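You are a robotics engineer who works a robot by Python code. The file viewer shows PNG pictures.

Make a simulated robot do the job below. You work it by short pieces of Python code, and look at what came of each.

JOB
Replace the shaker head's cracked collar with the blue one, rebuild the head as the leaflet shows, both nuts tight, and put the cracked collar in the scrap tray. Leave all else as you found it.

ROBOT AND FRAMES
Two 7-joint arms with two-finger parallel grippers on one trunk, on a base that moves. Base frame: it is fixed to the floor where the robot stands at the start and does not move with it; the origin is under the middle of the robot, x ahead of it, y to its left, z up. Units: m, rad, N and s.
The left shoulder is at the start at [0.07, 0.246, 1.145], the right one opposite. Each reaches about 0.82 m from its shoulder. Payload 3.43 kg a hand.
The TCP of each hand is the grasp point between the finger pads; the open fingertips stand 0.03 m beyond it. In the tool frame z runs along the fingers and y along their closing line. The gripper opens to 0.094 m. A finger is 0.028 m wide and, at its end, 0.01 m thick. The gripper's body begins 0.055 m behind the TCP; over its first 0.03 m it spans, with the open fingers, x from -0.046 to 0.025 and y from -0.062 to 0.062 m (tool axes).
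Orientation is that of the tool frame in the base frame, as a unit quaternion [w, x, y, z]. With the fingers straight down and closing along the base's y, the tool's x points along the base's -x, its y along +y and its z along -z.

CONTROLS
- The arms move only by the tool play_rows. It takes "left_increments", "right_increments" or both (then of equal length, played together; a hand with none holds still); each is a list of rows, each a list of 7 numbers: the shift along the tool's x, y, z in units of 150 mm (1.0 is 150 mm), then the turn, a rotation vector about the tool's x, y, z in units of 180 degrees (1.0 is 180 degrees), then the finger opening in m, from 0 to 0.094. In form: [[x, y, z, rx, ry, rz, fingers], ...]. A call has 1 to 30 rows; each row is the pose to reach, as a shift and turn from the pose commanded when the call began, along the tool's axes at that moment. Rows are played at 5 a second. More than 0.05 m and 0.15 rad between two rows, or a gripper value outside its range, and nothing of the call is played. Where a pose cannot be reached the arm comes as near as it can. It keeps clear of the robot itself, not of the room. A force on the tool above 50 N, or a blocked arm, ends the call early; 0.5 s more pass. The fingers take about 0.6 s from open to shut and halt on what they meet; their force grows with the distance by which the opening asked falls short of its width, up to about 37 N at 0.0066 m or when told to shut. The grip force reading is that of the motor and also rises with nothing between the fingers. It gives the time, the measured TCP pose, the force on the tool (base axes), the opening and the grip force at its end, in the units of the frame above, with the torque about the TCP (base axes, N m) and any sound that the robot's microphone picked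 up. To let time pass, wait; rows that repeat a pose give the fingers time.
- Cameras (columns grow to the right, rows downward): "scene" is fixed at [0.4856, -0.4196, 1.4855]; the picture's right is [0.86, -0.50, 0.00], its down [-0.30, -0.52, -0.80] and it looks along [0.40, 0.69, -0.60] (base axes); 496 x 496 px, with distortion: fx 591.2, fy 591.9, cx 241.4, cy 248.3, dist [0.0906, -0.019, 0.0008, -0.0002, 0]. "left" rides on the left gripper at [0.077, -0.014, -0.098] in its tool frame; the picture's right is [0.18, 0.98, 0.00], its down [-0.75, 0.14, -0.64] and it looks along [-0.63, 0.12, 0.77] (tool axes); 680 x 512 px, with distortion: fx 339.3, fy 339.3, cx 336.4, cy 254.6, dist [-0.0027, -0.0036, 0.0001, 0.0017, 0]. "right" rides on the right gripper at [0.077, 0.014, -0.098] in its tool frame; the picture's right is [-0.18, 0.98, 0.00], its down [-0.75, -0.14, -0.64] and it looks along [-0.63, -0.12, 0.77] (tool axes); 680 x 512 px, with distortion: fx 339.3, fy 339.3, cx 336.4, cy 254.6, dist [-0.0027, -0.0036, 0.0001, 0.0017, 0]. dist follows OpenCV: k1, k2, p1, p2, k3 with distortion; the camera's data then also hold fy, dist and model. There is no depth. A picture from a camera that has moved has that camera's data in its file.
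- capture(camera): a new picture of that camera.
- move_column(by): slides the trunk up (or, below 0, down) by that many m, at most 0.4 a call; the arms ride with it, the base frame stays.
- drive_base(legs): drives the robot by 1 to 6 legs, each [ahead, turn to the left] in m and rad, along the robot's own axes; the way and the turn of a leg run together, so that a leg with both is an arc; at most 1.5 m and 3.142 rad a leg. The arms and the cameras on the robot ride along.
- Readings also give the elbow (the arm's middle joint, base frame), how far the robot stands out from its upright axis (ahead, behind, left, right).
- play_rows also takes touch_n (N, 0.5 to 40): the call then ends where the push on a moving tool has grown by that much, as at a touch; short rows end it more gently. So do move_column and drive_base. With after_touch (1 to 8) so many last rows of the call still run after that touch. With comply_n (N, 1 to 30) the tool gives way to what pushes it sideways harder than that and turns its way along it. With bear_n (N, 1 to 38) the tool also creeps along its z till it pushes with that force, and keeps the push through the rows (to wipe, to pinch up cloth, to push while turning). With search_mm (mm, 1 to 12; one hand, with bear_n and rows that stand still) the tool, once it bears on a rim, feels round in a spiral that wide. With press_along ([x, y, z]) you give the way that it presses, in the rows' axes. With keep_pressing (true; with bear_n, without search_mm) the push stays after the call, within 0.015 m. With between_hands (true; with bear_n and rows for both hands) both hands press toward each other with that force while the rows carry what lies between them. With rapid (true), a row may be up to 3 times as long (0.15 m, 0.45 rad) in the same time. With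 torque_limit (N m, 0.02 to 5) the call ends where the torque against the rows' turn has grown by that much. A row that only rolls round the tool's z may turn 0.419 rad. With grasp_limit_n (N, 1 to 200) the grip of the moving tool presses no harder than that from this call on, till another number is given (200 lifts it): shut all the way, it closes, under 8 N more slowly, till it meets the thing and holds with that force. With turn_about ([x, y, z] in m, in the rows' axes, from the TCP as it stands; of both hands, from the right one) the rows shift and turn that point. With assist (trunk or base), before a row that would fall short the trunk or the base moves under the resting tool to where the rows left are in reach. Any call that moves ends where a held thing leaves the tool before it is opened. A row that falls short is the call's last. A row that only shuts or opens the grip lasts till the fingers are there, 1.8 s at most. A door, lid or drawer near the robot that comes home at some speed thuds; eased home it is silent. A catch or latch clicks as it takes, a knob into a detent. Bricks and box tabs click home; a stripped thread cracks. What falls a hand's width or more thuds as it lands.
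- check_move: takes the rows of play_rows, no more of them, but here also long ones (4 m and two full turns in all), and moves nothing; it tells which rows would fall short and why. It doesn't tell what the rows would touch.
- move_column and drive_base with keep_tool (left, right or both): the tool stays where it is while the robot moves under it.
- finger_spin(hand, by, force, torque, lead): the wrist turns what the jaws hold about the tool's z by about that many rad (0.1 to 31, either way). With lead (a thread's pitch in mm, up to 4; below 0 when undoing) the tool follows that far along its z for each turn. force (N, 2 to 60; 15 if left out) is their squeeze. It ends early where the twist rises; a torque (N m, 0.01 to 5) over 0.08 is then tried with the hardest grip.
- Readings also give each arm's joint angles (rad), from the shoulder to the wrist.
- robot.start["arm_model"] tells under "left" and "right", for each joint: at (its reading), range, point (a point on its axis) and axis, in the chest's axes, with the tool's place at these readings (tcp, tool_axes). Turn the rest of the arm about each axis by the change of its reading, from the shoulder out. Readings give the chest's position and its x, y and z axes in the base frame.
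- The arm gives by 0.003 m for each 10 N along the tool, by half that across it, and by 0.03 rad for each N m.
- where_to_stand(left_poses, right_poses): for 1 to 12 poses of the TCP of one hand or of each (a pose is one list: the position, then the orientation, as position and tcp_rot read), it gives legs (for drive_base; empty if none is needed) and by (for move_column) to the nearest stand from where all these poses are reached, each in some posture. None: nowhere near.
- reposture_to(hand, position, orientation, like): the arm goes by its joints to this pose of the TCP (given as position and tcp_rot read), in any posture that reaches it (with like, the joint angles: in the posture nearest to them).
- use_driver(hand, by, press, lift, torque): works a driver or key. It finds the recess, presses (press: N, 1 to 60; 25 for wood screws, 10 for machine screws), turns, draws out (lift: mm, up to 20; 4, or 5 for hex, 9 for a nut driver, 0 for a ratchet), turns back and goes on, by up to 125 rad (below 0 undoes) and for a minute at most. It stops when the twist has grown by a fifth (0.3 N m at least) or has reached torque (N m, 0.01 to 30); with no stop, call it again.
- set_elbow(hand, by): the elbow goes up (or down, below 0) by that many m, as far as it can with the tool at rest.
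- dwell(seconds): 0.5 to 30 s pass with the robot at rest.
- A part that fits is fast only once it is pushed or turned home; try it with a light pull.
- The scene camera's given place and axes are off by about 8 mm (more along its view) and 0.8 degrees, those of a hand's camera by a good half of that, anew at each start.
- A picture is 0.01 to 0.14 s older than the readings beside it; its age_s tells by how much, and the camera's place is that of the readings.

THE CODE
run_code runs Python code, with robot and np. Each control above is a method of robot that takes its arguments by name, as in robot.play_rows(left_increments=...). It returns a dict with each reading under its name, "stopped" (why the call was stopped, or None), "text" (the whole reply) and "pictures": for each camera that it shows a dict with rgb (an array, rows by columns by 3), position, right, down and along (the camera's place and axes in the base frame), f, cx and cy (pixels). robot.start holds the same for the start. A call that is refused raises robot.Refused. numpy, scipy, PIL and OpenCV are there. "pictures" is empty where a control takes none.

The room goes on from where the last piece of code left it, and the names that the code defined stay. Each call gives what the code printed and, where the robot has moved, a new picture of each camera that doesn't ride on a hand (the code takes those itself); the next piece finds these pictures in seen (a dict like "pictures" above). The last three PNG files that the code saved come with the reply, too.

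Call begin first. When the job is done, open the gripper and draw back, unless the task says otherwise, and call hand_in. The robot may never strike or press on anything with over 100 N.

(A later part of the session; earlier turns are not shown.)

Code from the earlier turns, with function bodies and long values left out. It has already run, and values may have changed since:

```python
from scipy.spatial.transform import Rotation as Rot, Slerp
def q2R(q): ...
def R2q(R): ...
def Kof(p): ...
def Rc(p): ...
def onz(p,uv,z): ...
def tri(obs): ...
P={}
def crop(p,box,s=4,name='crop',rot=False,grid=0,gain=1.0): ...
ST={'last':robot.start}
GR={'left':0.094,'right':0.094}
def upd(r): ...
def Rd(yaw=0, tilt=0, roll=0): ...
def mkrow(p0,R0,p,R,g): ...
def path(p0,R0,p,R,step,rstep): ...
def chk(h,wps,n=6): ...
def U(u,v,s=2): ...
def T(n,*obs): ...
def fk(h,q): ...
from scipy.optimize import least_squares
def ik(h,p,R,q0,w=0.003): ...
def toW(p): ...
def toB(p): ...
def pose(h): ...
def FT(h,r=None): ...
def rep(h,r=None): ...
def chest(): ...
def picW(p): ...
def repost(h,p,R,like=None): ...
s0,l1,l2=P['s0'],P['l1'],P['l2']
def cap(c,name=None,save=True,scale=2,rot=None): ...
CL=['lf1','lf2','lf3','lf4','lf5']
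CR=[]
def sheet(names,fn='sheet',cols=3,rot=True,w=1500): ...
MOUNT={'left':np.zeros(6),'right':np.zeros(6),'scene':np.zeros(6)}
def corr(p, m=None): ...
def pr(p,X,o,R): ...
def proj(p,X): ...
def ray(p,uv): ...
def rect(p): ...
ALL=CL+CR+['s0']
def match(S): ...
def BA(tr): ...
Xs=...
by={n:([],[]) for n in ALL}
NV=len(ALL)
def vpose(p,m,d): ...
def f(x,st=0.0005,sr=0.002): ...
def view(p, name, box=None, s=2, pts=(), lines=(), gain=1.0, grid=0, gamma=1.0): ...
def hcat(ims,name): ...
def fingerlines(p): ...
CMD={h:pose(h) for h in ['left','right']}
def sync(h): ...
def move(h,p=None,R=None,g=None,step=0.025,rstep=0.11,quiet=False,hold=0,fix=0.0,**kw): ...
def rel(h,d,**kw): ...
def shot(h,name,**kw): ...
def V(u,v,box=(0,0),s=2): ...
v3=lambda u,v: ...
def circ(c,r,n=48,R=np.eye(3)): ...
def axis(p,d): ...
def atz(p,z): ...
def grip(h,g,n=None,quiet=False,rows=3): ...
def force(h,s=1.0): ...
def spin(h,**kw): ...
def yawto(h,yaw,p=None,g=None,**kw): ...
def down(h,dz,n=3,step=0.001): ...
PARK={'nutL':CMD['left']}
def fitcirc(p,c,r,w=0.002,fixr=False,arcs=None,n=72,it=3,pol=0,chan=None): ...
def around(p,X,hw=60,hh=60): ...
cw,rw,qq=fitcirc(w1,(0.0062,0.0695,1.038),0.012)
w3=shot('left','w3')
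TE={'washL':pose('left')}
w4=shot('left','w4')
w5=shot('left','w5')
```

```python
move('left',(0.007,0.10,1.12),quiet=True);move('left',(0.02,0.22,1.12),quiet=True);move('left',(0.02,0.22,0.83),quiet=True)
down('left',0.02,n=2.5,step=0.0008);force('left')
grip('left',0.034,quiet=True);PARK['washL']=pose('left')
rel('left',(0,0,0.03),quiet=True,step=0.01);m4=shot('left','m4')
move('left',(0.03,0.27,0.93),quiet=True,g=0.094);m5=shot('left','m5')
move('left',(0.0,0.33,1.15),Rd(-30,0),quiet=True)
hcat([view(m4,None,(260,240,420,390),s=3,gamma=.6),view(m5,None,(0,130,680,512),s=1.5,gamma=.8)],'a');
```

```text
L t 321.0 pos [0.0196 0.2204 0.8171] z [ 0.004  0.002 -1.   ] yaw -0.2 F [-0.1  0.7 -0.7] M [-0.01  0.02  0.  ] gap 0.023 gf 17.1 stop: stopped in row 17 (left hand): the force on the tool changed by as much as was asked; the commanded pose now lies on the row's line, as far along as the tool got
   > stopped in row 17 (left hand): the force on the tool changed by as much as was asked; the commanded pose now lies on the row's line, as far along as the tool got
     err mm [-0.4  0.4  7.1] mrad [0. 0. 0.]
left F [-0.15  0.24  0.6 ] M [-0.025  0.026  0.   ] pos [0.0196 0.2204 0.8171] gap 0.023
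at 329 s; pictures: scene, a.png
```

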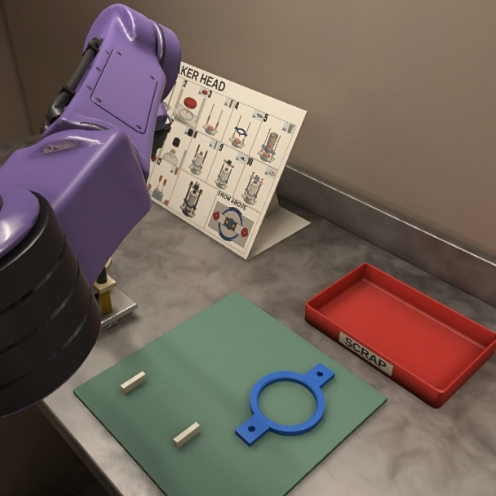

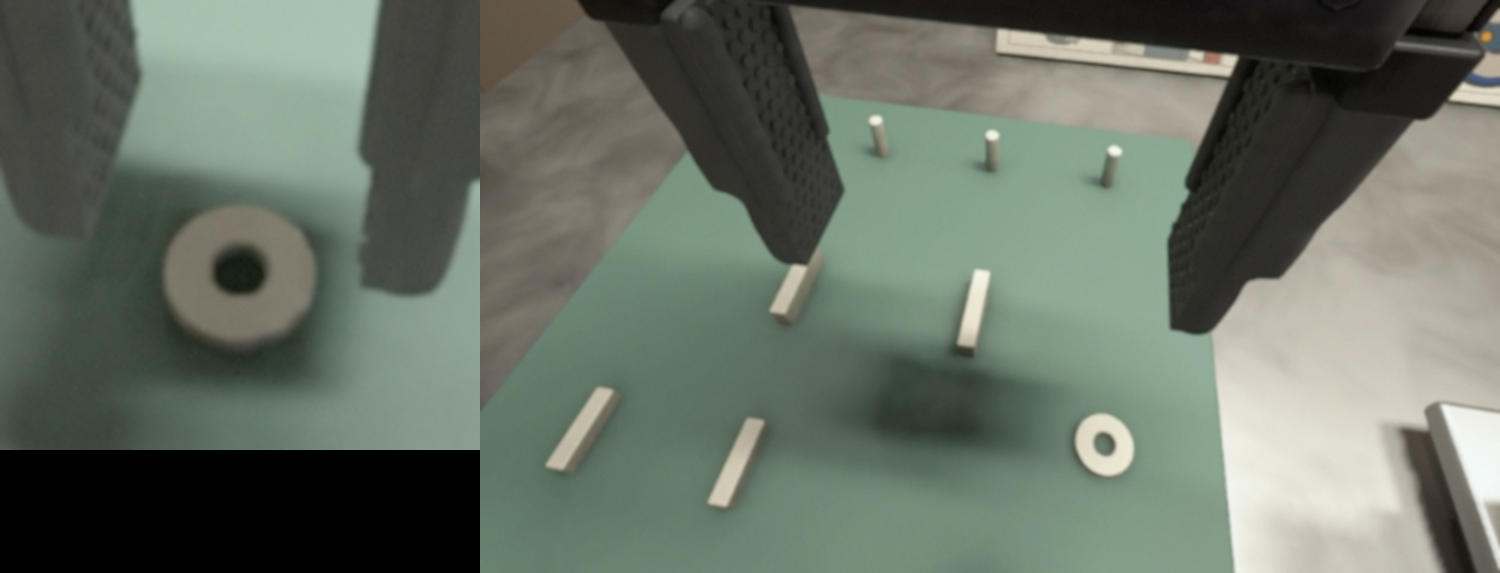

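```python
move('right',(0.007,-0.15,1.15),Rd(40,0),g=0.046,quiet=True)
move('right',(0.0076,-0.073,1.13),Rd(0,0),quiet=True)
move('right',(0.0076,-0.073,1.10),hold=2)
a1=shot('right','a1');c=atz(a1,1.058)
cn,rn,qq=fitcirc(a1,(0.0076,-0.073,1.058),0.0043,w=0.002);print(cn,rn,qq,cn-c)
view(a1,'a',around(a1,c,80,70),s=5,lines=[circ(c,.015),circ(cn,rn)],pts=[c],gamma=.7);print(ST['last']['right_joint angles'])
```

```text
R t 334.9 pos [ 0.0127 -0.0732  1.0988] z [ 0.     0.004 -1.   ] yaw -0.1 F [-0.8 -0.1 -0.7] M [ 0.03  0.   -0.01] gap 0.0457 gf 0.0 stop: None
     err mm [ 5.1 -0.2 -1.2] mrad [ 4. -0. -2.]
[ 0.0095 -0.0731  1.058 ] 0.004105911599564301 0.5972222222222222 [-0.0033 -0.      0.    ]
[2.496, 0.286, 0.74, 1.913, -0.414, -1.182, 1.304]
at 335 s; pictures: scene, a.png
```

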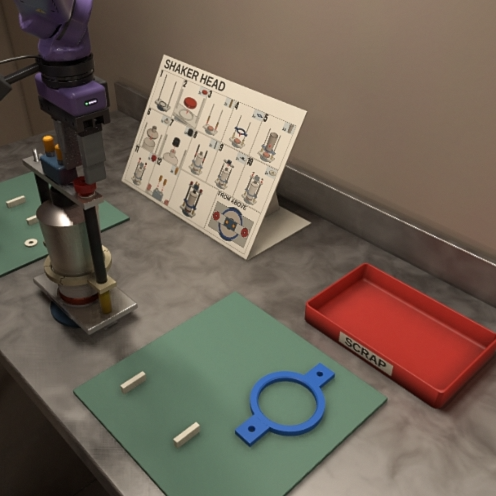

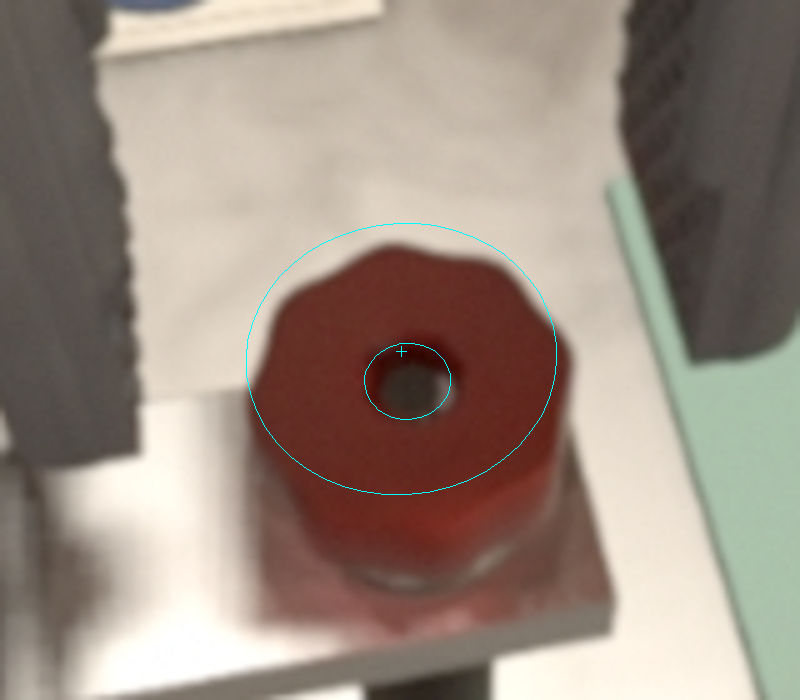

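```python
cn=onz(a1,V(412,373,around(a1,c,80,70)[:2],5),1.058);print(cn,cn-c)
sync('right');rel('right',cn-c,quiet=True,R=Rd(22,0))
move('right',CMD['right'][0]*[1,1,0]+[0,0,1.072],touch_n=5,hold=1)
force('right');grip('right',0.0,15);force('right')
a1=shot('right','a1');c=atz(a1,1.058);P['nutR_tight']=a1
view(a1,'a',around(a1,c,80,70),s=5,lines=[circ(c,.015),circ(c,.0043)],pts=[c],gamma=.7);
```

```text
[ 0.0102 -0.0737  1.058 ] [-0.0026 -0.0006  0.    ]
R t 338.4 pos [ 0.0086 -0.0725  1.0718] z [ 0.002  0.    -1.   ] yaw 22.2 F [0.1 0.5 0.4] M [ 0.01 -0.02 -0.01] gap 0.0457 gf 0.0 stop: None
     err mm [-1.6  1.3 -0.2] mrad [ 0. -2.  3.]
right F [-0.56  0.23 -0.3 ] M [0.012 0.008 0.01 ] pos [ 0.0087 -0.0725  1.0715] gap 0.0457
R t 341.0 pos [ 0.0089 -0.0723  1.0714] z [ 0.002  0.002 -1.   ] yaw 21.9 F [-0.9  0.2  0.1] M [0.   0.02 0.01] gap 0.0309 gf 13.8 stop: None
right F [-0.15  0.24 -0.6 ] M [-0.029  0.006  0.   ] pos [ 0.009  -0.0723  1.0714] gap 0.0309
at 343 s; pictures: scene, a.png
```

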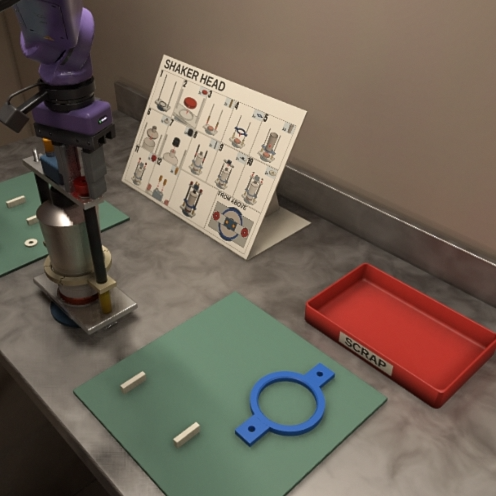

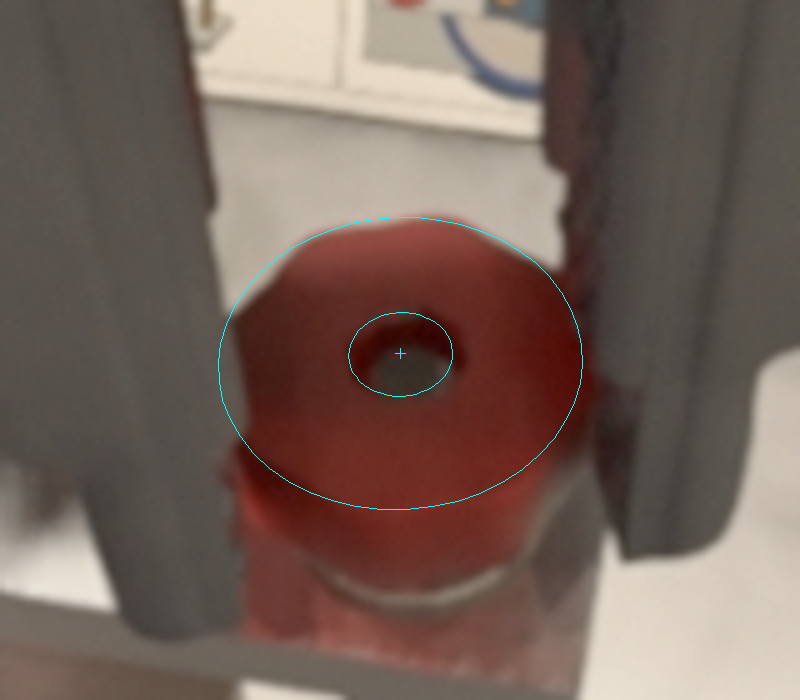

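```python
grip('right',0.046,200,quiet=True);yawto('right',-45,quiet=True)
spin('right',by=-31,force=20,torque=1.5,lead=-1.25)
a1=shot('right','a1');c=atz(a1,1.067)
view(a1,'a',around(a1,c,80,70),s=4,lines=[circ(c,.015),circ(c,.0043)],pts=[c],gamma=.7);
```

```text
R t 408.0 pos [ 0.0081 -0.0717  1.0746] z [ 0.009  0.009 -1.   ] yaw -95.7 F [-0.1 -0.2 -0.3] M [-0.04  0.03  0.04] gap 0.0471 gf 0.0 stop: None
   > fingers rolled: -17.977
   > strokes: 6
[2.152, 0.51, 1.049, 1.946, -0.752, -1.428, -2.976]
at 409 s; pictures: scene, a.png
```

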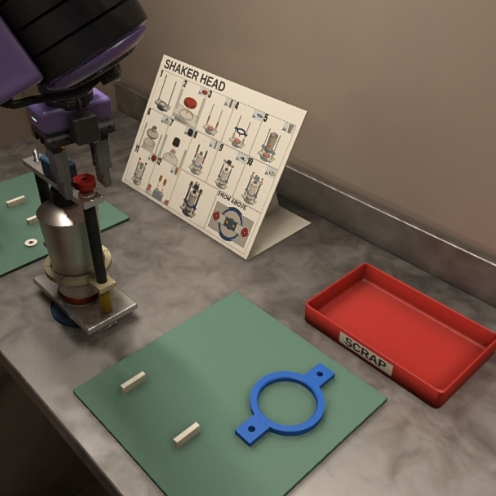

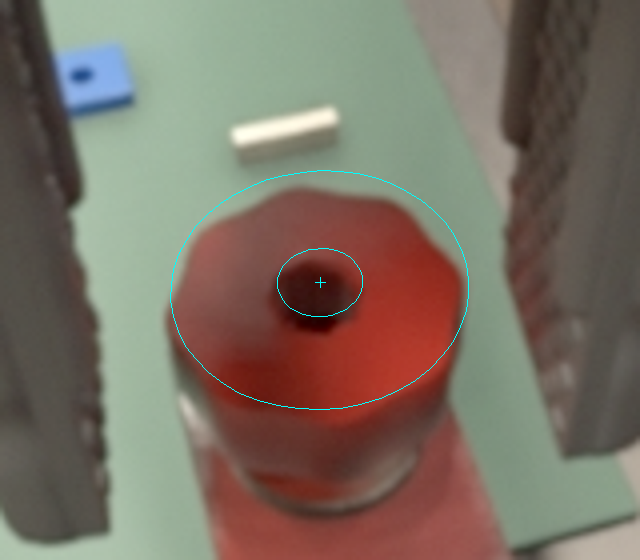

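```python
pN=np.array([0.0082,-0.0725,1.075])
move('right',pN,Rd(170,0),rstep=0.14,quiet=True);move('right',pN,Rd(80,0),rstep=0.14)
spin('right',by=-15,force=20,torque=1.5,lead=-1.25)
a1=shot('right','a1');c=atz(a1,1.067)
view(a1,'a',around(a1,c,80,70),s=4,lines=[circ(c,.015),circ(c,.0043)],pts=[c],gamma=.7);
```

```text
R t 414.4 pos [ 0.0096 -0.0717  1.0761] z [ 0.006 -0.001 -1.   ] yaw 80.0 F [-0.7  0.4  0. ] M [ 0.02 -0.    0.  ] gap 0.0471 gf 0.2 stop: None
     err mm [1.4 0.8 1.1] mrad [-1. -6.  1.]
R t 451.2 pos [ 0.0082 -0.0725  1.0819] z [-0.001 -0.01  -1.   ] yaw -69.8 F [-0.7  0.1 -0.4] M [-0.01  0.01  0.01] gap 0.0302 gf 17.8 stop: it has come off its thread and is still held
   > fingers rolled: -9.948
   > strokes: 4
   > stopped: it has come off its thread and is still held
[1.538, 0.607, 1.723, 1.934, -0.824, -2.121, -3.011]
at 452 s; pictures: scene, a.png
```

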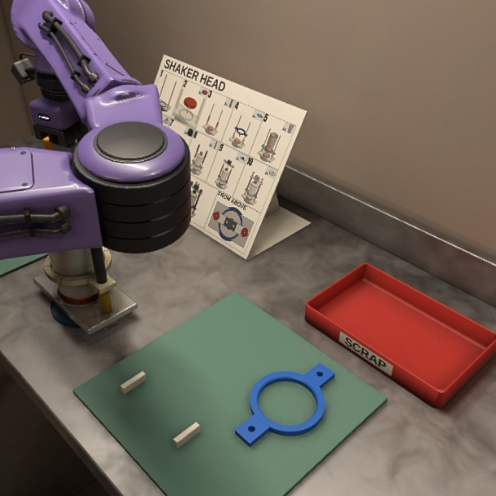

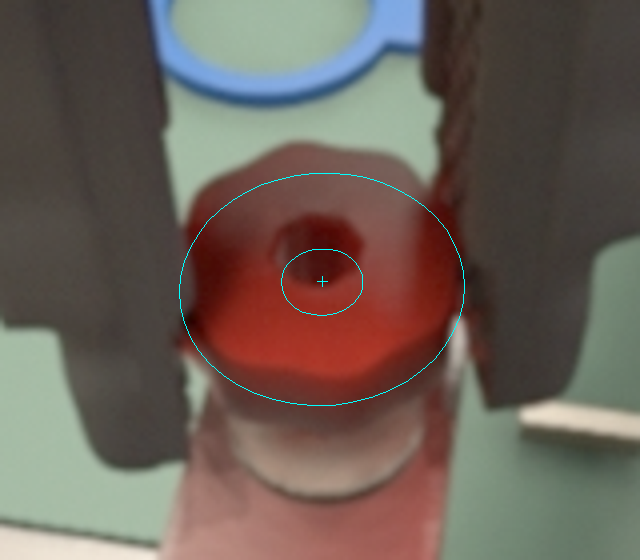

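```python
GR['right']=0.0
rel('right',(0,0,0.03),touch_n=5,step=0.004)
```

```text
R t 454.0 pos [ 0.0072 -0.0734  1.1134] z [ 0.001 -0.008 -1.   ] yaw -69.8 F [-0.2 -0.1 -0.8] M [ 0.03 -0.01  0.02] gap 0.0299 gf 36.2 stop: None
     err mm [-1.  -0.9  1.5] mrad [ 2. -1.  0.]
at 454 s; pictures: scene
```

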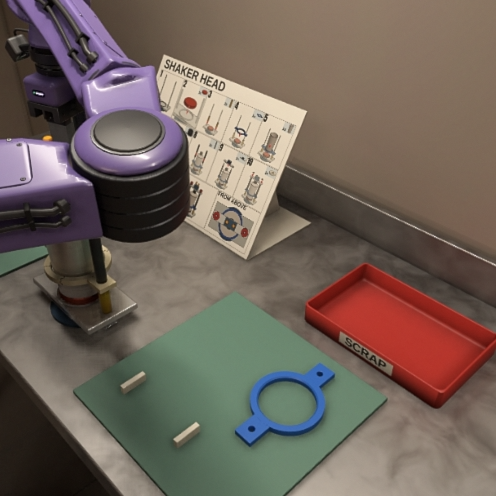

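```python
move('right',(0.007,-0.11,1.14),Rd(200,0),rstep=0.14,quiet=True)
move('right',(0.01,-0.2,1.14),Rd(100,0),rstep=0.14,quiet=True)
move('right',(0.01,-0.27,1.05),Rd(0,0),rstep=0.14,quiet=True)
move('right',(-0.02,-0.29,0.95),Rd(0,0));print(ST['last']['right_joint angles'])
n1=shot('right','n1');view(n1,'a',s=2,gamma=.8);
sc=cap('scene','s1',save=False)
for n,uv in dict(r5a=(123,385),r5b=(143,373),r6a=(176,438),r6b=(198,424)).items(): print(n,onz(s0,uv,0.794))
for n,uv in dict(h1=(251.3,428.5),h2=(319.7,373.7)).items(): print(n,onz(s0,uv,0.794))
```

```text
R t 464.8 pos [-0.0206 -0.2936  0.9508] z [ 0.004  0.002 -1.   ] yaw 0.3 F [-0.7  0.2 -0.8] M [-0.02 -0.02  0.  ] gap 0.0299 gf 35.9 stop: None
     err mm [-0.6 -3.6  0.8] mrad [ 2. -4.  6.]
[2.213, 1.147, 0.565, 2.149, -1.213, -1.292, 1.229]
r5a [-0.0534 -0.2101  0.794 ]
r5b [-0.0185 -0.2112  0.794 ]
r6a [-0.0523 -0.3364  0.794 ]
r6b [-0.0162 -0.3393  0.794 ]
h1 [ 0.0331 -0.395   0.794 ]
h2 [ 0.1776 -0.3943  0.794 ]
at 465 s; pictures: scene, a.png
```

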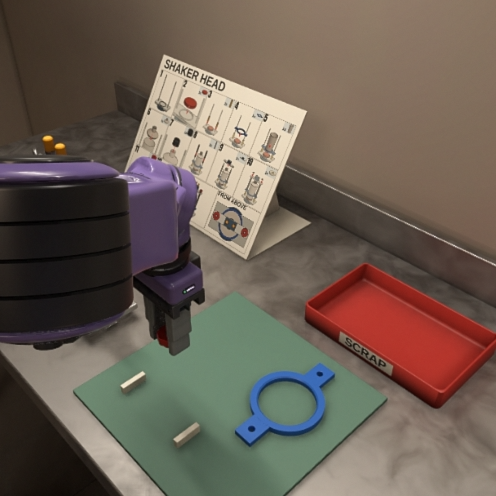

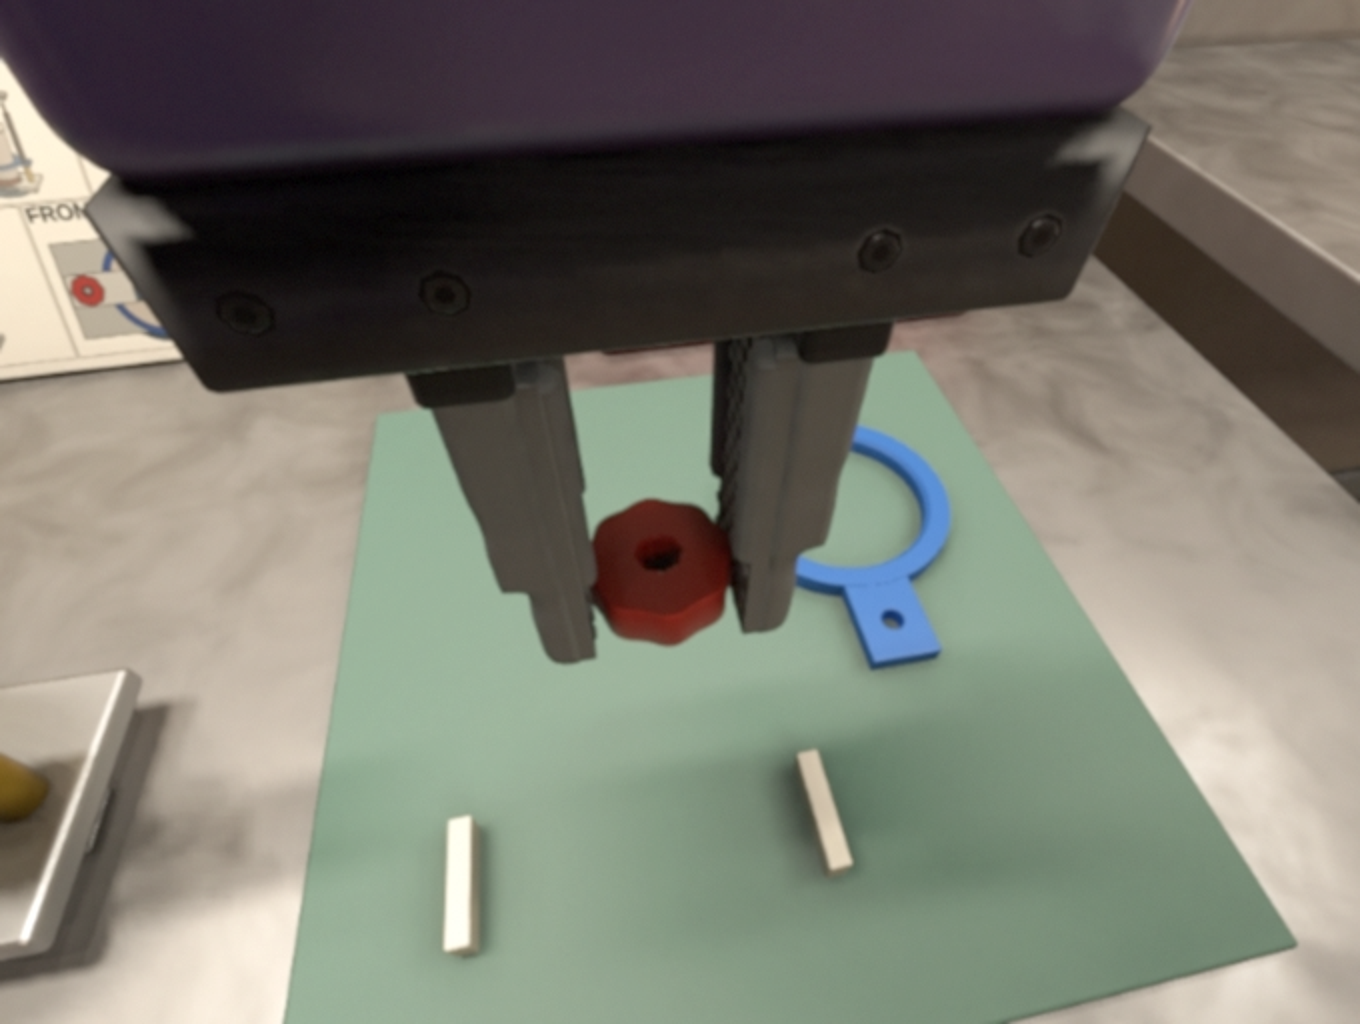

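```python
sync('right')
move('right',(-0.04,-0.42,0.90),Rd(0,0),quiet=True);move('right',(-0.04,-0.42,0.835),quiet=True)
down('right',0.022,n=3);grip('right',0.0,4,quiet=True);rel('right',(0,0,-0.0012),quiet=True,hold=3);force('right')
n2=shot('right','n2')
grip('right',0.046,200,quiet=True);PARK['nutR']=pose('right')
n3=shot('right','n3')
rel('right',(0,0,0.06),quiet=True)
move('right',(0.0,-0.25,1.1),Rd(0,0),g=0.032,quiet=True);move('right',(0.008,-0.073,1.13),quiet=True);sync('right');move('right',(0.008,-0.073,1.09),hold=2)
w1=shot('right','w1');c=atz(w1,1.039)
cw,rw,qq=fitcirc(w1,(0.008,-0.073,1.039),0.012,w=0.003);print(cw,rw,qq,cw-c)
hcat([view(n2,None,(250,200,410,360),s=3,gamma=.7),view(n3,None,(250,200,410,360),s=3,gamma=.7),view(w1,None,around(w1,c),s=5,lines=[circ(cw,rw)],pts=[c],gamma=.8)],'a');
```

```text
R t 472.3 pos [-0.0401 -0.416   0.8211] z [ 0.     0.002 -1.   ] yaw -0.1 F [-0.3 -0.   0.2] M [ 0.01 -0.   -0.01] gap 0.0299 gf 35.5 stop: stopped in row 19 (right hand): the force on the tool changed by as much as was asked; the commanded pose now lies on the row's line, as far along as the tool got
   > stopped in row 19 (right hand): the force on the tool changed by as much as was asked; the commanded pose now lies on the row's line, as far along as the tool got
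     err mm [-0.1  4.   8.1] mrad [ 2. -0. -2.]
right F [-0.87 -0.22  3.  ] M [-0.022 -0.005 -0.03 ] pos [-0.0411 -0.4171  0.8217] gap 0.0307
R t 484.1 pos [ 0.0059 -0.0733  1.0911] z [-0.    -0.004 -1.   ] yaw -0.1 F [0.1 0.2 0. ] M [-0.01 -0.02 -0.02] gap 0.0319 gf 0.1 stop: None
     err mm [-2.1 -0.3  1.1] mrad [0. 0. 0.]
[ 0.0069 -0.0719  1.039 ] 0.011908818061260698 0.6805555555555556 [0.0008 0.0016 0.    ]
at 485 s; pictures: scene, a.png
```

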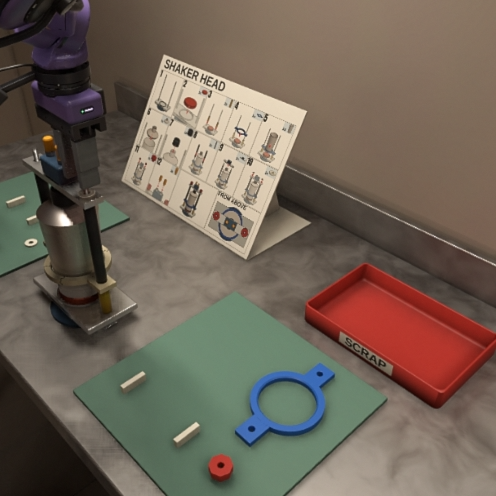

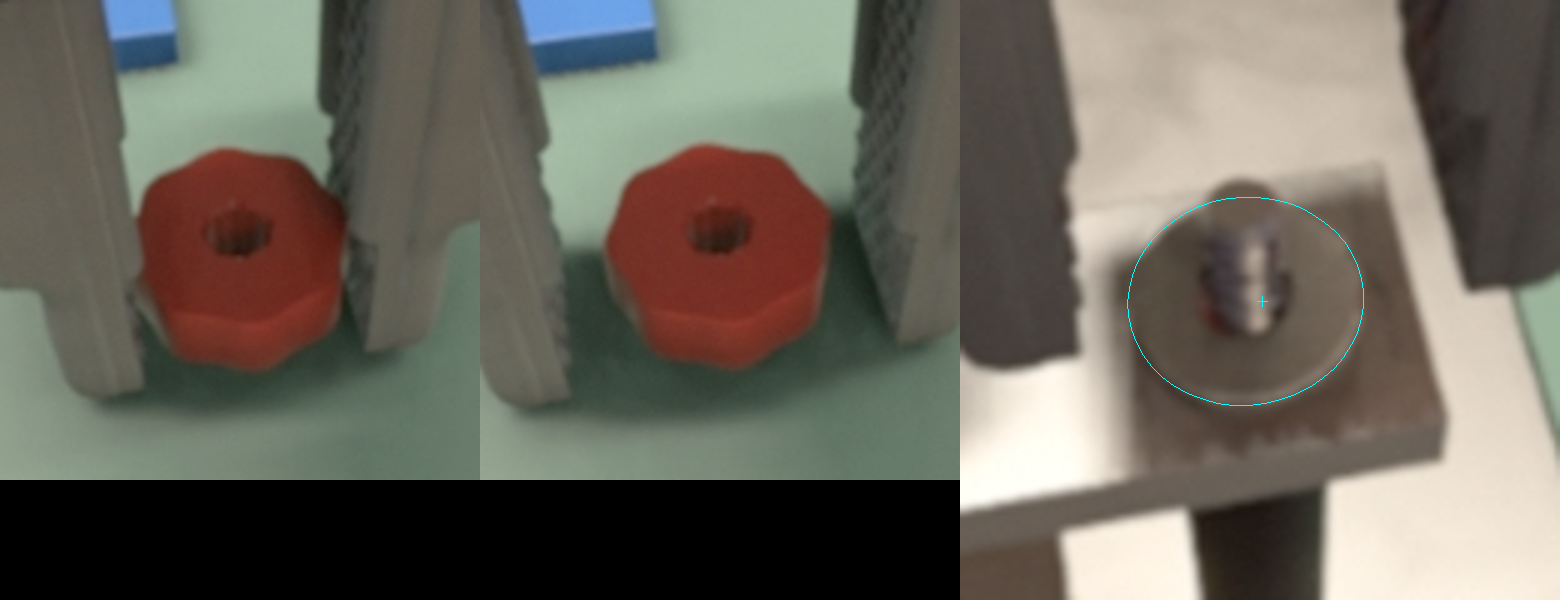

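```python
rel('right',cw-c+[0,0,-0.015],quiet=True,step=0.005)
down('right',0.016,n=2.5,step=0.0007)
grip('right',0.0,20);force('right');TE['washR']=pose('right')
w4=shot('right','w4');c=atz(w4,1.039);view(w4,'a',around(w4,c,80,70),s=5,gamma=.6,pts=[c]);
```

```text
R t 490.0 pos [ 0.0092 -0.0707  1.0651] z [ 0.002 -0.002 -1.   ] yaw -0.1 F [-0.7 -0.6  0.7] M [ 0.02 -0.01 -0.01] gap 0.0319 gf 0.1 stop: stopped in row 18 (right hand): the force on the tool changed by as much as was asked; the commanded pose now lies on the row's line, as far along as the tool got
   > stopped in row 18 (right hand): the force on the tool changed by as much as was asked; the commanded pose now lies on the row's line, as far along as the tool got
     err mm [0.4 0.7 6.1] mrad [ 2. -2.  0.]
R t 491.1 pos [ 0.0093 -0.0722  1.0658] z [-0.001 -0.01  -1.   ] yaw -0.1 F [-1.4 -5.3  0.4] M [-0.14  0.02  0.  ] gap 0.0233 gf 17.8 stop: None
right F [-1.03 -5.61  1.6 ] M [-0.131  0.008  0.03 ] pos [ 0.0094 -0.0721  1.0658] gap 0.0233
at 493 s; pictures: scene, a.png
```

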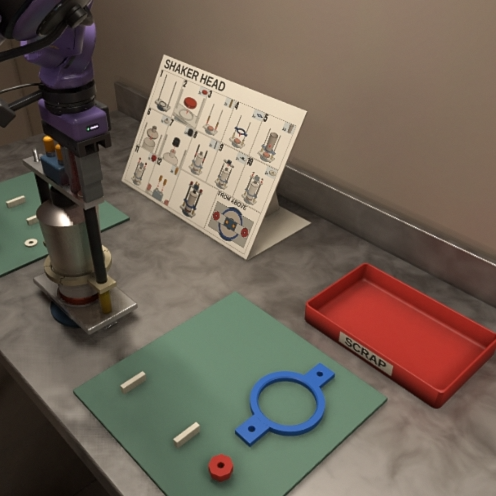

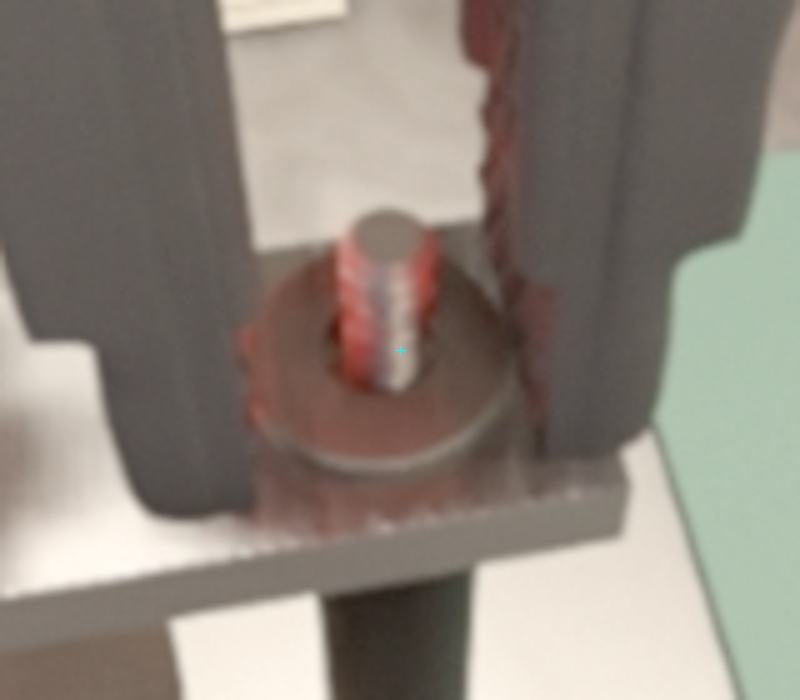

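```python
NOM={}
for h,names in (('left',CL),('right',CR)):
    ts=[];Rs=[]
    for n in names:
        p=P[n];ts.append(p['R'].T@(p['position']-p['tcp']));Rs.append(p['R'].T@Rc(p))
    NOM[h]=(np.median(ts,0),Rot.from_matrix(np.array(Rs)).mean().as_matrix());print(h,NOM[h][0],np.std(ts,0))
for n in ['w4','nutR_tight','nutL_tight','w1','w5']:
    p=P[n];print(n,(p['R'].T@(p['position']-p['tcp'])-NOM[p['cam']][0])*1000)
rel('right',(-0.0003,-0.0018,0),quiet=True,hold=2);force('right')
w4=shot('right','w4b');c=atz(w4,1.039);view(w4,'a',around(w4,c,80,70),s=5,gamma=.6,pts=[c],lines=fingerlines(w4));
```

```text
left [ 0.0765 -0.015  -0.0981] [0.0007 0.0008 0.0005]
right [ 0.0772  0.0146 -0.0974] [0.0008 0.0006 0.0007]
w4 [-2.0381  1.6966  0.5599]
nutR_tight [-0.2839 -0.3021  0.9725]
nutL_tight [0.7725 0.6881 0.3105]
w1 [1.2686 0.4722 0.8598]
w5 [ 2.2991 -0.5843  0.548 ]
right F [-0.93 -0.51  0.3 ] M [-0.063 -0.007  0.01 ] pos [ 0.0094 -0.0723  1.0657] gap 0.0233
at 495 s; pictures: scene, a.png
```

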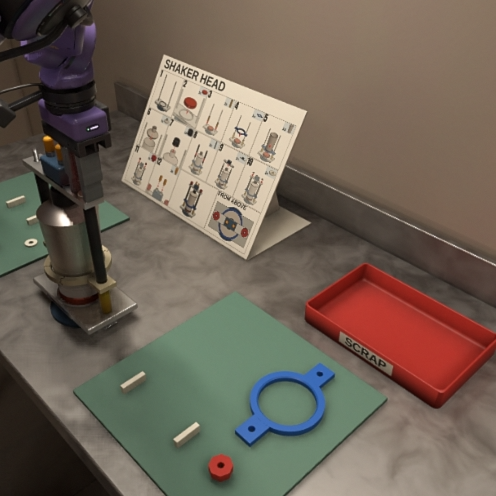

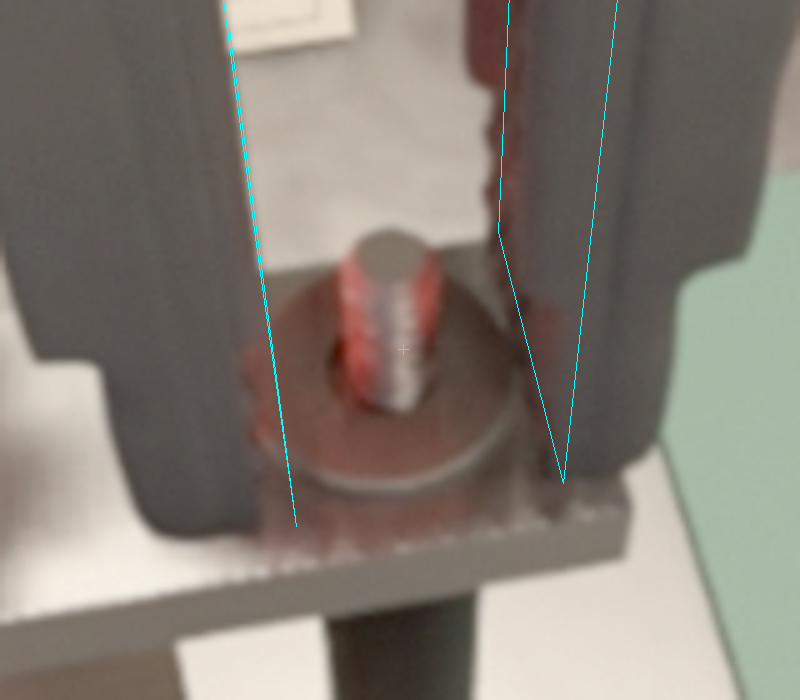

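```python
ts={'left':[],'right':[]}
for n,p in P.items():
    if 'tcp' in p: ts[p['cam']].append(p['R'].T@(p['position']-p['tcp']))
print({h:(np.mean(v,0),len(v)) for h,v in ts.items()})
t=(np.mean(ts['left'],0)*len(ts['left'])+np.mean(ts['right'],0)*[1,-1,1]*len(ts['right']))/(len(ts['left'])+len(ts['right']));print(t)
NOM={'left':(t,NOM['left'][1]),'right':(t*[1,-1,1],NOM['right'][1])}
def fuse(p):
    if 'tcp' not in p or p.get('fused'): return p
    t,Rm=NOM[p['cam']];R1=Rc(p)@Rm.T;t1=p['position']-R1@t
    R=R1@Rot.from_rotvec(0.4*Rot.from_matrix(R1.T@p['R']).as_rotvec()).as_matrix();tc=(t1+p['tcp'])/2
    p['raw']=(t1,p['tcp']);p['tcp'],p['R']=tc,R;p['position']=tc+R@t;M=R@Rm;p['right'],p['down'],p['along']=M.T;p['fused']=True;return p
for p in P.values(): fuse(p)
def shot(h,name,**kw):
    upd(robot.dwell(seconds=0.5));return fuse(cap(h,name,save=False))
def fBA(x,st=0.0004,sr=0.0012):
    D=x[18:18+6*NV].reshape(-1,6);Xs=x[18+6*NV:].reshape(-1,3);ms=dict(left=x[:6],right=x[6:12],scene=x[12:18]);out=[]
    for i,n in enumerate(ALL):
        e=(pr(P[n],Xs[by[n][0]],*vpose(P[n],ms[P[n]['cam']],D[i]))-np.array(by[n][1])).ravel()/0.15
        out.append(e/np.sqrt(np.sqrt(1+(e/2)**2)))
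    return np.concatenate(out+[x[:18]/0.007,(D/np.r_[[st]*3,[sr]*3]).ravel()])
x0=np.r_[MOUNT['left'],MOUNT['right'],MOUNT['scene'],np.zeros(6*NV),Xs.ravel()]
s=least_squares(fBA,x0,max_nfev=15,x_scale=0.001)
print(s.x[:18].reshape(3,6));D=s.x[18:18+6*NV].reshape(-1,6);print(D.std(0)*1000)
MOUNT['left'],MOUNT['right'],MOUNT['scene']=s.x[:6].copy(),s.x[6:12].copy(),s.x[12:18].copy()
ims=[]
for n in ['w5','w4b']:
    p=P[n];c=axis(p,0.0262);ims.append(view(p,None,around(p,c,60,60),s=6,gamma=.6,pts=[c],lines=[circ(c,.012,R=p['R'])]))
hcat(ims,'a')
ims=[]
for n in ['nutL_tight','nutR_tight']:
    p=P[n];c=atz(p,1.058);ims.append(view(p,None,around(p,c,60,60),s=6,gamma=.6,pts=[c],lines=[circ(c,.0043,R=p['R']),circ(c,.0158,R=p['R'])]))
hcat(ims,'b');
```

```text
{'left': (array([ 0.0769, -0.015 , -0.0979]), 26), 'right': (array([ 0.0766,  0.0149, -0.0976]), 21)}
[ 0.0768 -0.0149 -0.0978]
[[-0.0002 -0.0047  0.0078 -0.0014 -0.0006 -0.0061]
 [-0.0064 -0.003  -0.0057  0.0024  0.0018 -0.0031]
 [ 0.0008  0.0029  0.0024  0.0087  0.0081 -0.0006]]
[0.3765 0.3117 0.3506 0.8242 0.7715 0.5531]
at 495 s; pictures: a.png, b.png
```

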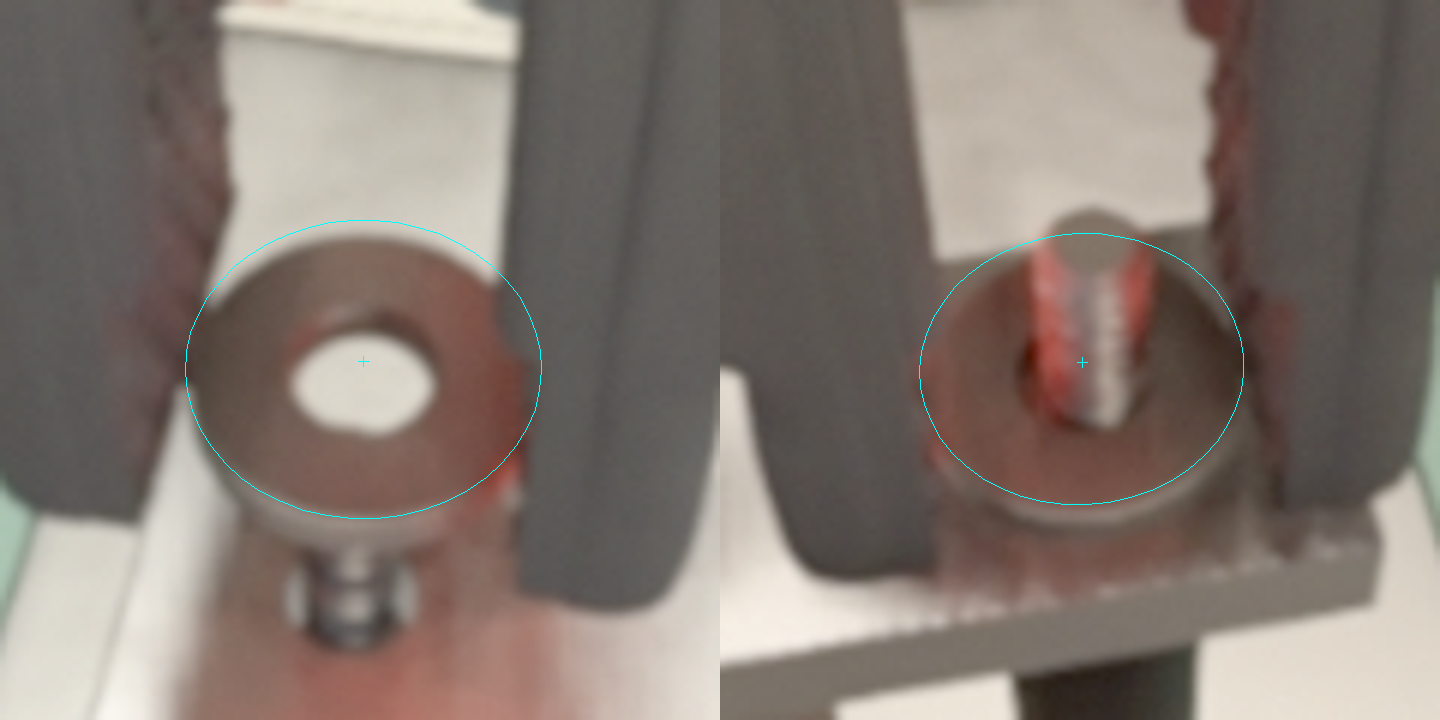

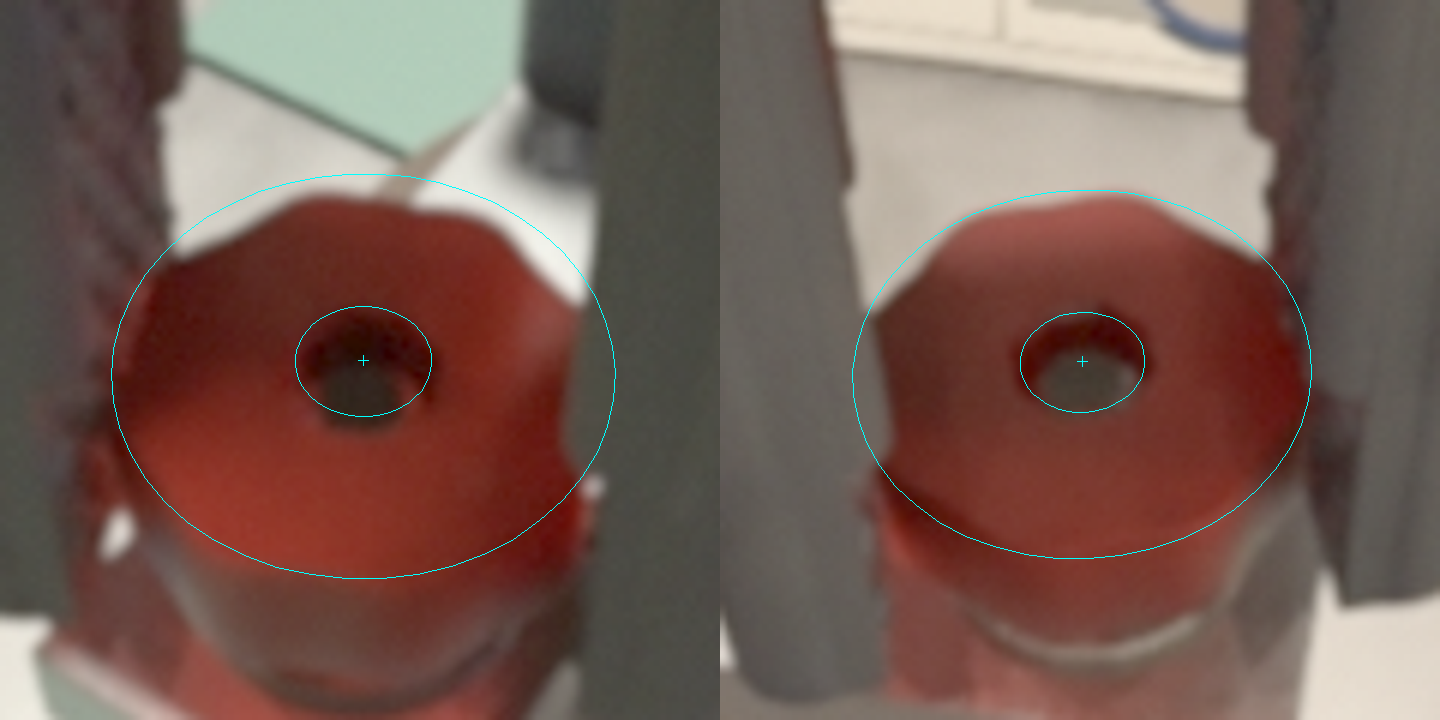

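```python
rel('right',(-0.0004,-0.0004,0),quiet=True,hold=1)
rel('right',(0,0,0.03),touch_n=4,step=0.002)
w5=shot('right','w5R');c=axis(w5,0.0262);view(w5,'a',around(w5,c,70,70),s=5,gamma=.6,pts=[c]);
```

```text
R t 499.2 pos [ 0.0084 -0.0728  1.094 ] z [-0.    -0.004 -1.   ] yaw -0.2 F [-1.1 -0.5 -1.1] M [-0.03  0.02  0.01] gap 0.0233 gf 18.0 stop: None
     err mm [-0.2  0.1 -1.1] mrad [-2.  2. -2.]
at 500 s; pictures: scene, a.png
```

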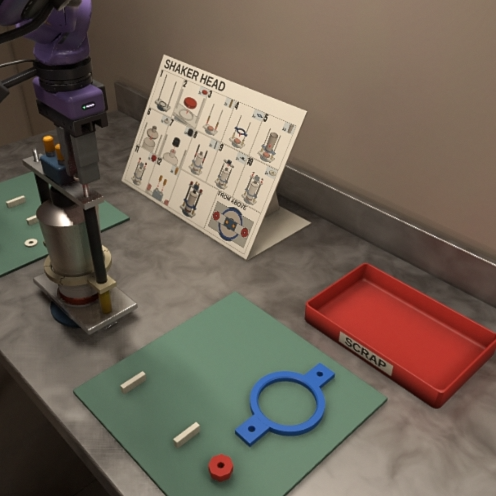

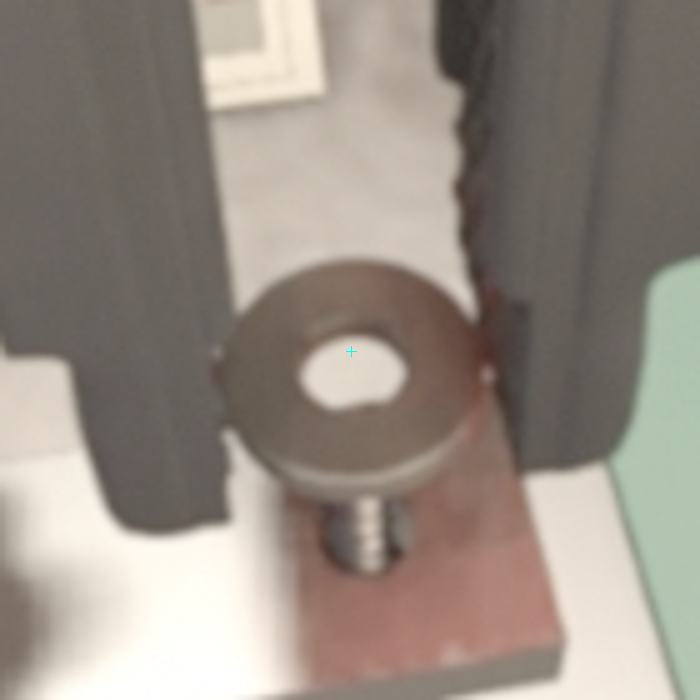

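```python
move('right',(0.008,-0.11,1.12),quiet=True);move('right',(0.04,-0.285,1.10),quiet=True);move('right',(0.04,-0.285,0.83),quiet=True)
down('right',0.02,n=2.5,step=0.0008)
grip('right',0.034,200,quiet=True);PARK['washR']=pose('right')
rel('right',(0,0,0.04),quiet=True,step=0.01)
move('right',(0.02,-0.25,1.15),Rd(45,0),g=0.05,quiet=True);move('right',(0.0075,-0.001,1.15),Rd(90,0),quiet=True);sync('right');move('right',(0.0075,-0.001,1.12),Rd(90,0),hold=2)
move('left',(0.0,0.2,1.12),Rd(-60,30),quiet=True);move('left',(-0.01,0.17,1.08),Rd(-70,45))
b1=shot('right','b1');b2=shot('left','b2')
def rectl(c,hx,hy,R=np.eye(3)): return np.array(c)+np.array([[hx,hy,0],[hx,-hy,0],[-hx,-hy,0],[-hx,hy,0],[hx,hy,0]])@R.T
c=atz(b1,1.035)
hcat([view(b1,None,(230,160,430,480),s=3,lines=[rectl(c,.015,.089),rectl(c+[0,0,.027],.015,.028)],gamma=.8),view(b2,None,(200,140,460,460),s=3,gamma=.8)],'a');
```

```text
R t 509.8 pos [ 0.0395 -0.2839  0.8182] z [-0.001 -0.006 -1.   ] yaw -0.1 F [ 0.7 -0.5  0.4] M [-0.02 -0.05  0.01] gap 0.0233 gf 17.9 stop: stopped in row 18 (right hand): the force on the tool changed by as much as was asked; the commanded pose now lies on the row's line, as far along as the tool got
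   > stopped in row 18 (right hand): the force on the tool changed by as much as was asked; the commanded pose now lies on the row's line, as far along as the tool got
     err mm [-0.5  1.1  8.2] mrad [-4.  2. -0.]
R t 519.0 pos [ 0.0096 -0.0013  1.1188] z [ 0.003 -0.    -1.   ] yaw 90.0 F [-0.7 -0.2  0.5] M [ 0.    0.02 -0.01] gap 0.0498 gf 0.1 stop: None
     err mm [ 2.1 -0.3 -1.2] mrad [-0. -3.  1.]
L t 522.1 pos [-0.0092  0.1705  1.0825] z [ 0.253 -0.657 -0.71 ] yaw -69.2 F [ 0.3 -0.3 -0.6] M [ 0.02 -0.01 -0.02] gap 0.0943 gf 0.1 stop: None
     err mm [0.8 0.5 2.5] mrad [ 6. -3. 13.]
at 523 s; pictures: scene, a.png
```

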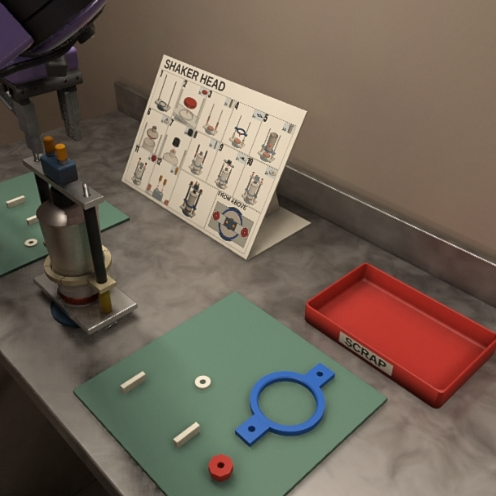

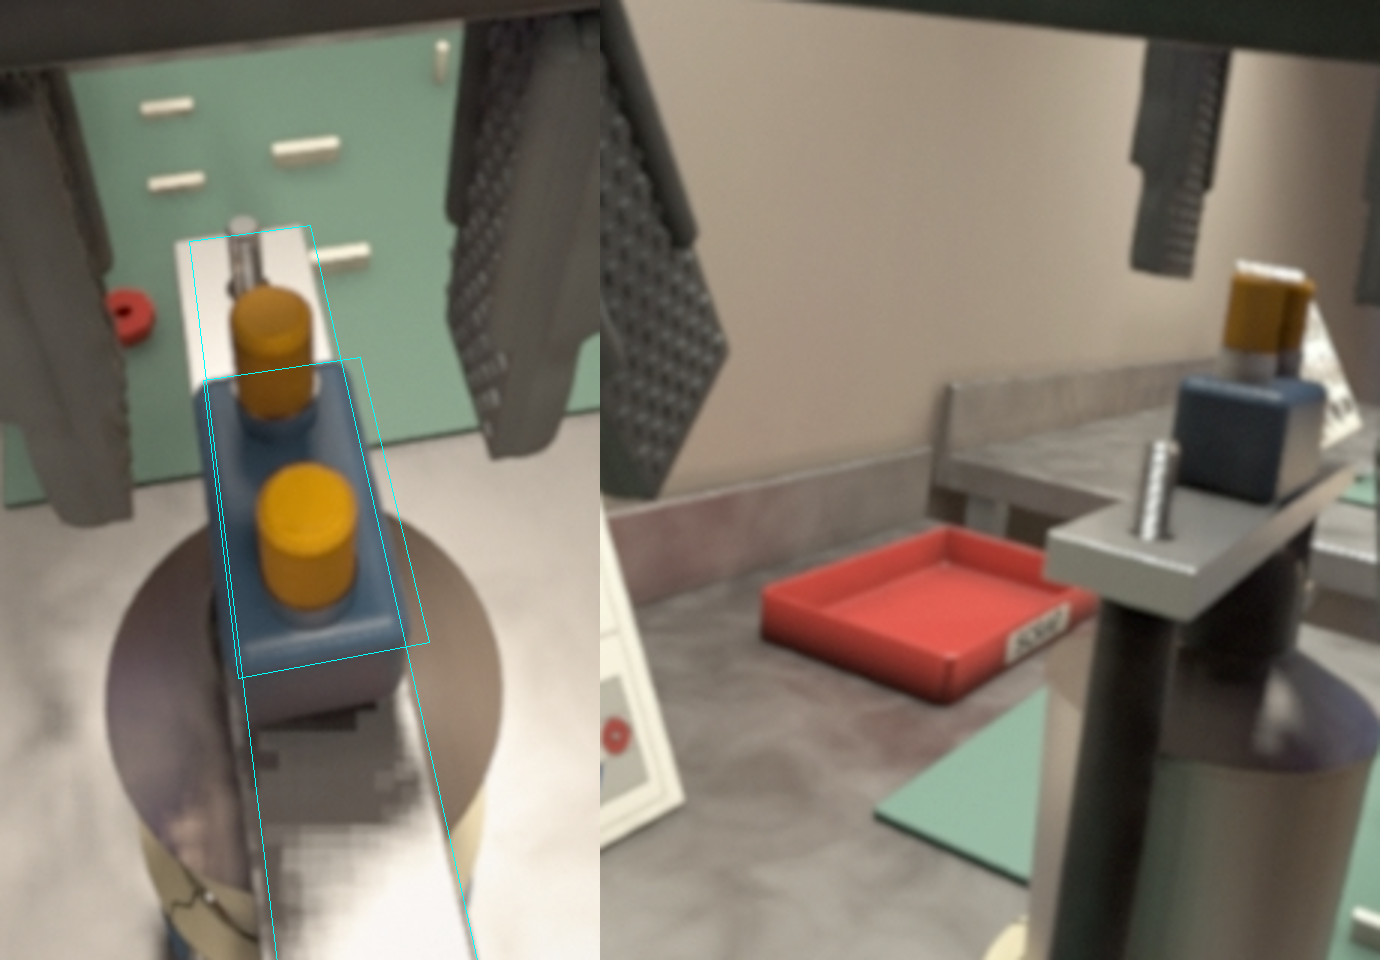

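```python
rel('right',(-0.0022,0,0),R=Rd(90.6,0),quiet=True)
rel('right',(0,0,-0.050),touch_n=4,step=0.005,hold=1);force('right')
grip('right',0.0,15);force('right')
b1=shot('right','bar_grip');c=atz(b1,1.035)
view(b1,'a',(200,120,460,512),s=3,lines=[rectl(c,.089,.015,b1['R'])],gamma=.8);
```

```text
R t 526.3 pos [ 0.0069 -0.002   1.0695] z [ 0.003 -0.    -1.   ] yaw 90.5 F [-0.5 -0.4  0.5] M [ 0.    0.   -0.01] gap 0.0498 gf 0.1 stop: None
     err mm [ 1.6 -1.  -0.5] mrad [-0. -3. -2.]
right F [ 0.58  0.79 -0.3 ] M [ 0.01  -0.002  0.02 ] pos [ 0.0067 -0.0019  1.0696] gap 0.0498
R t 528.9 pos [ 0.0071 -0.0016  1.0695] z [ 0.003 -0.    -1.   ] yaw 90.5 F [-0.  -0.6 -0.3] M [ 0.02  0.01 -0.01] gap 0.0337 gf 13.6 stop: None
right F [-0.24 -0.15 -0.3 ] M [ 0.01  -0.002  0.05 ] pos [ 0.0071 -0.0016  1.0695] gap 0.0337
at 530 s; pictures: scene, a.png
```

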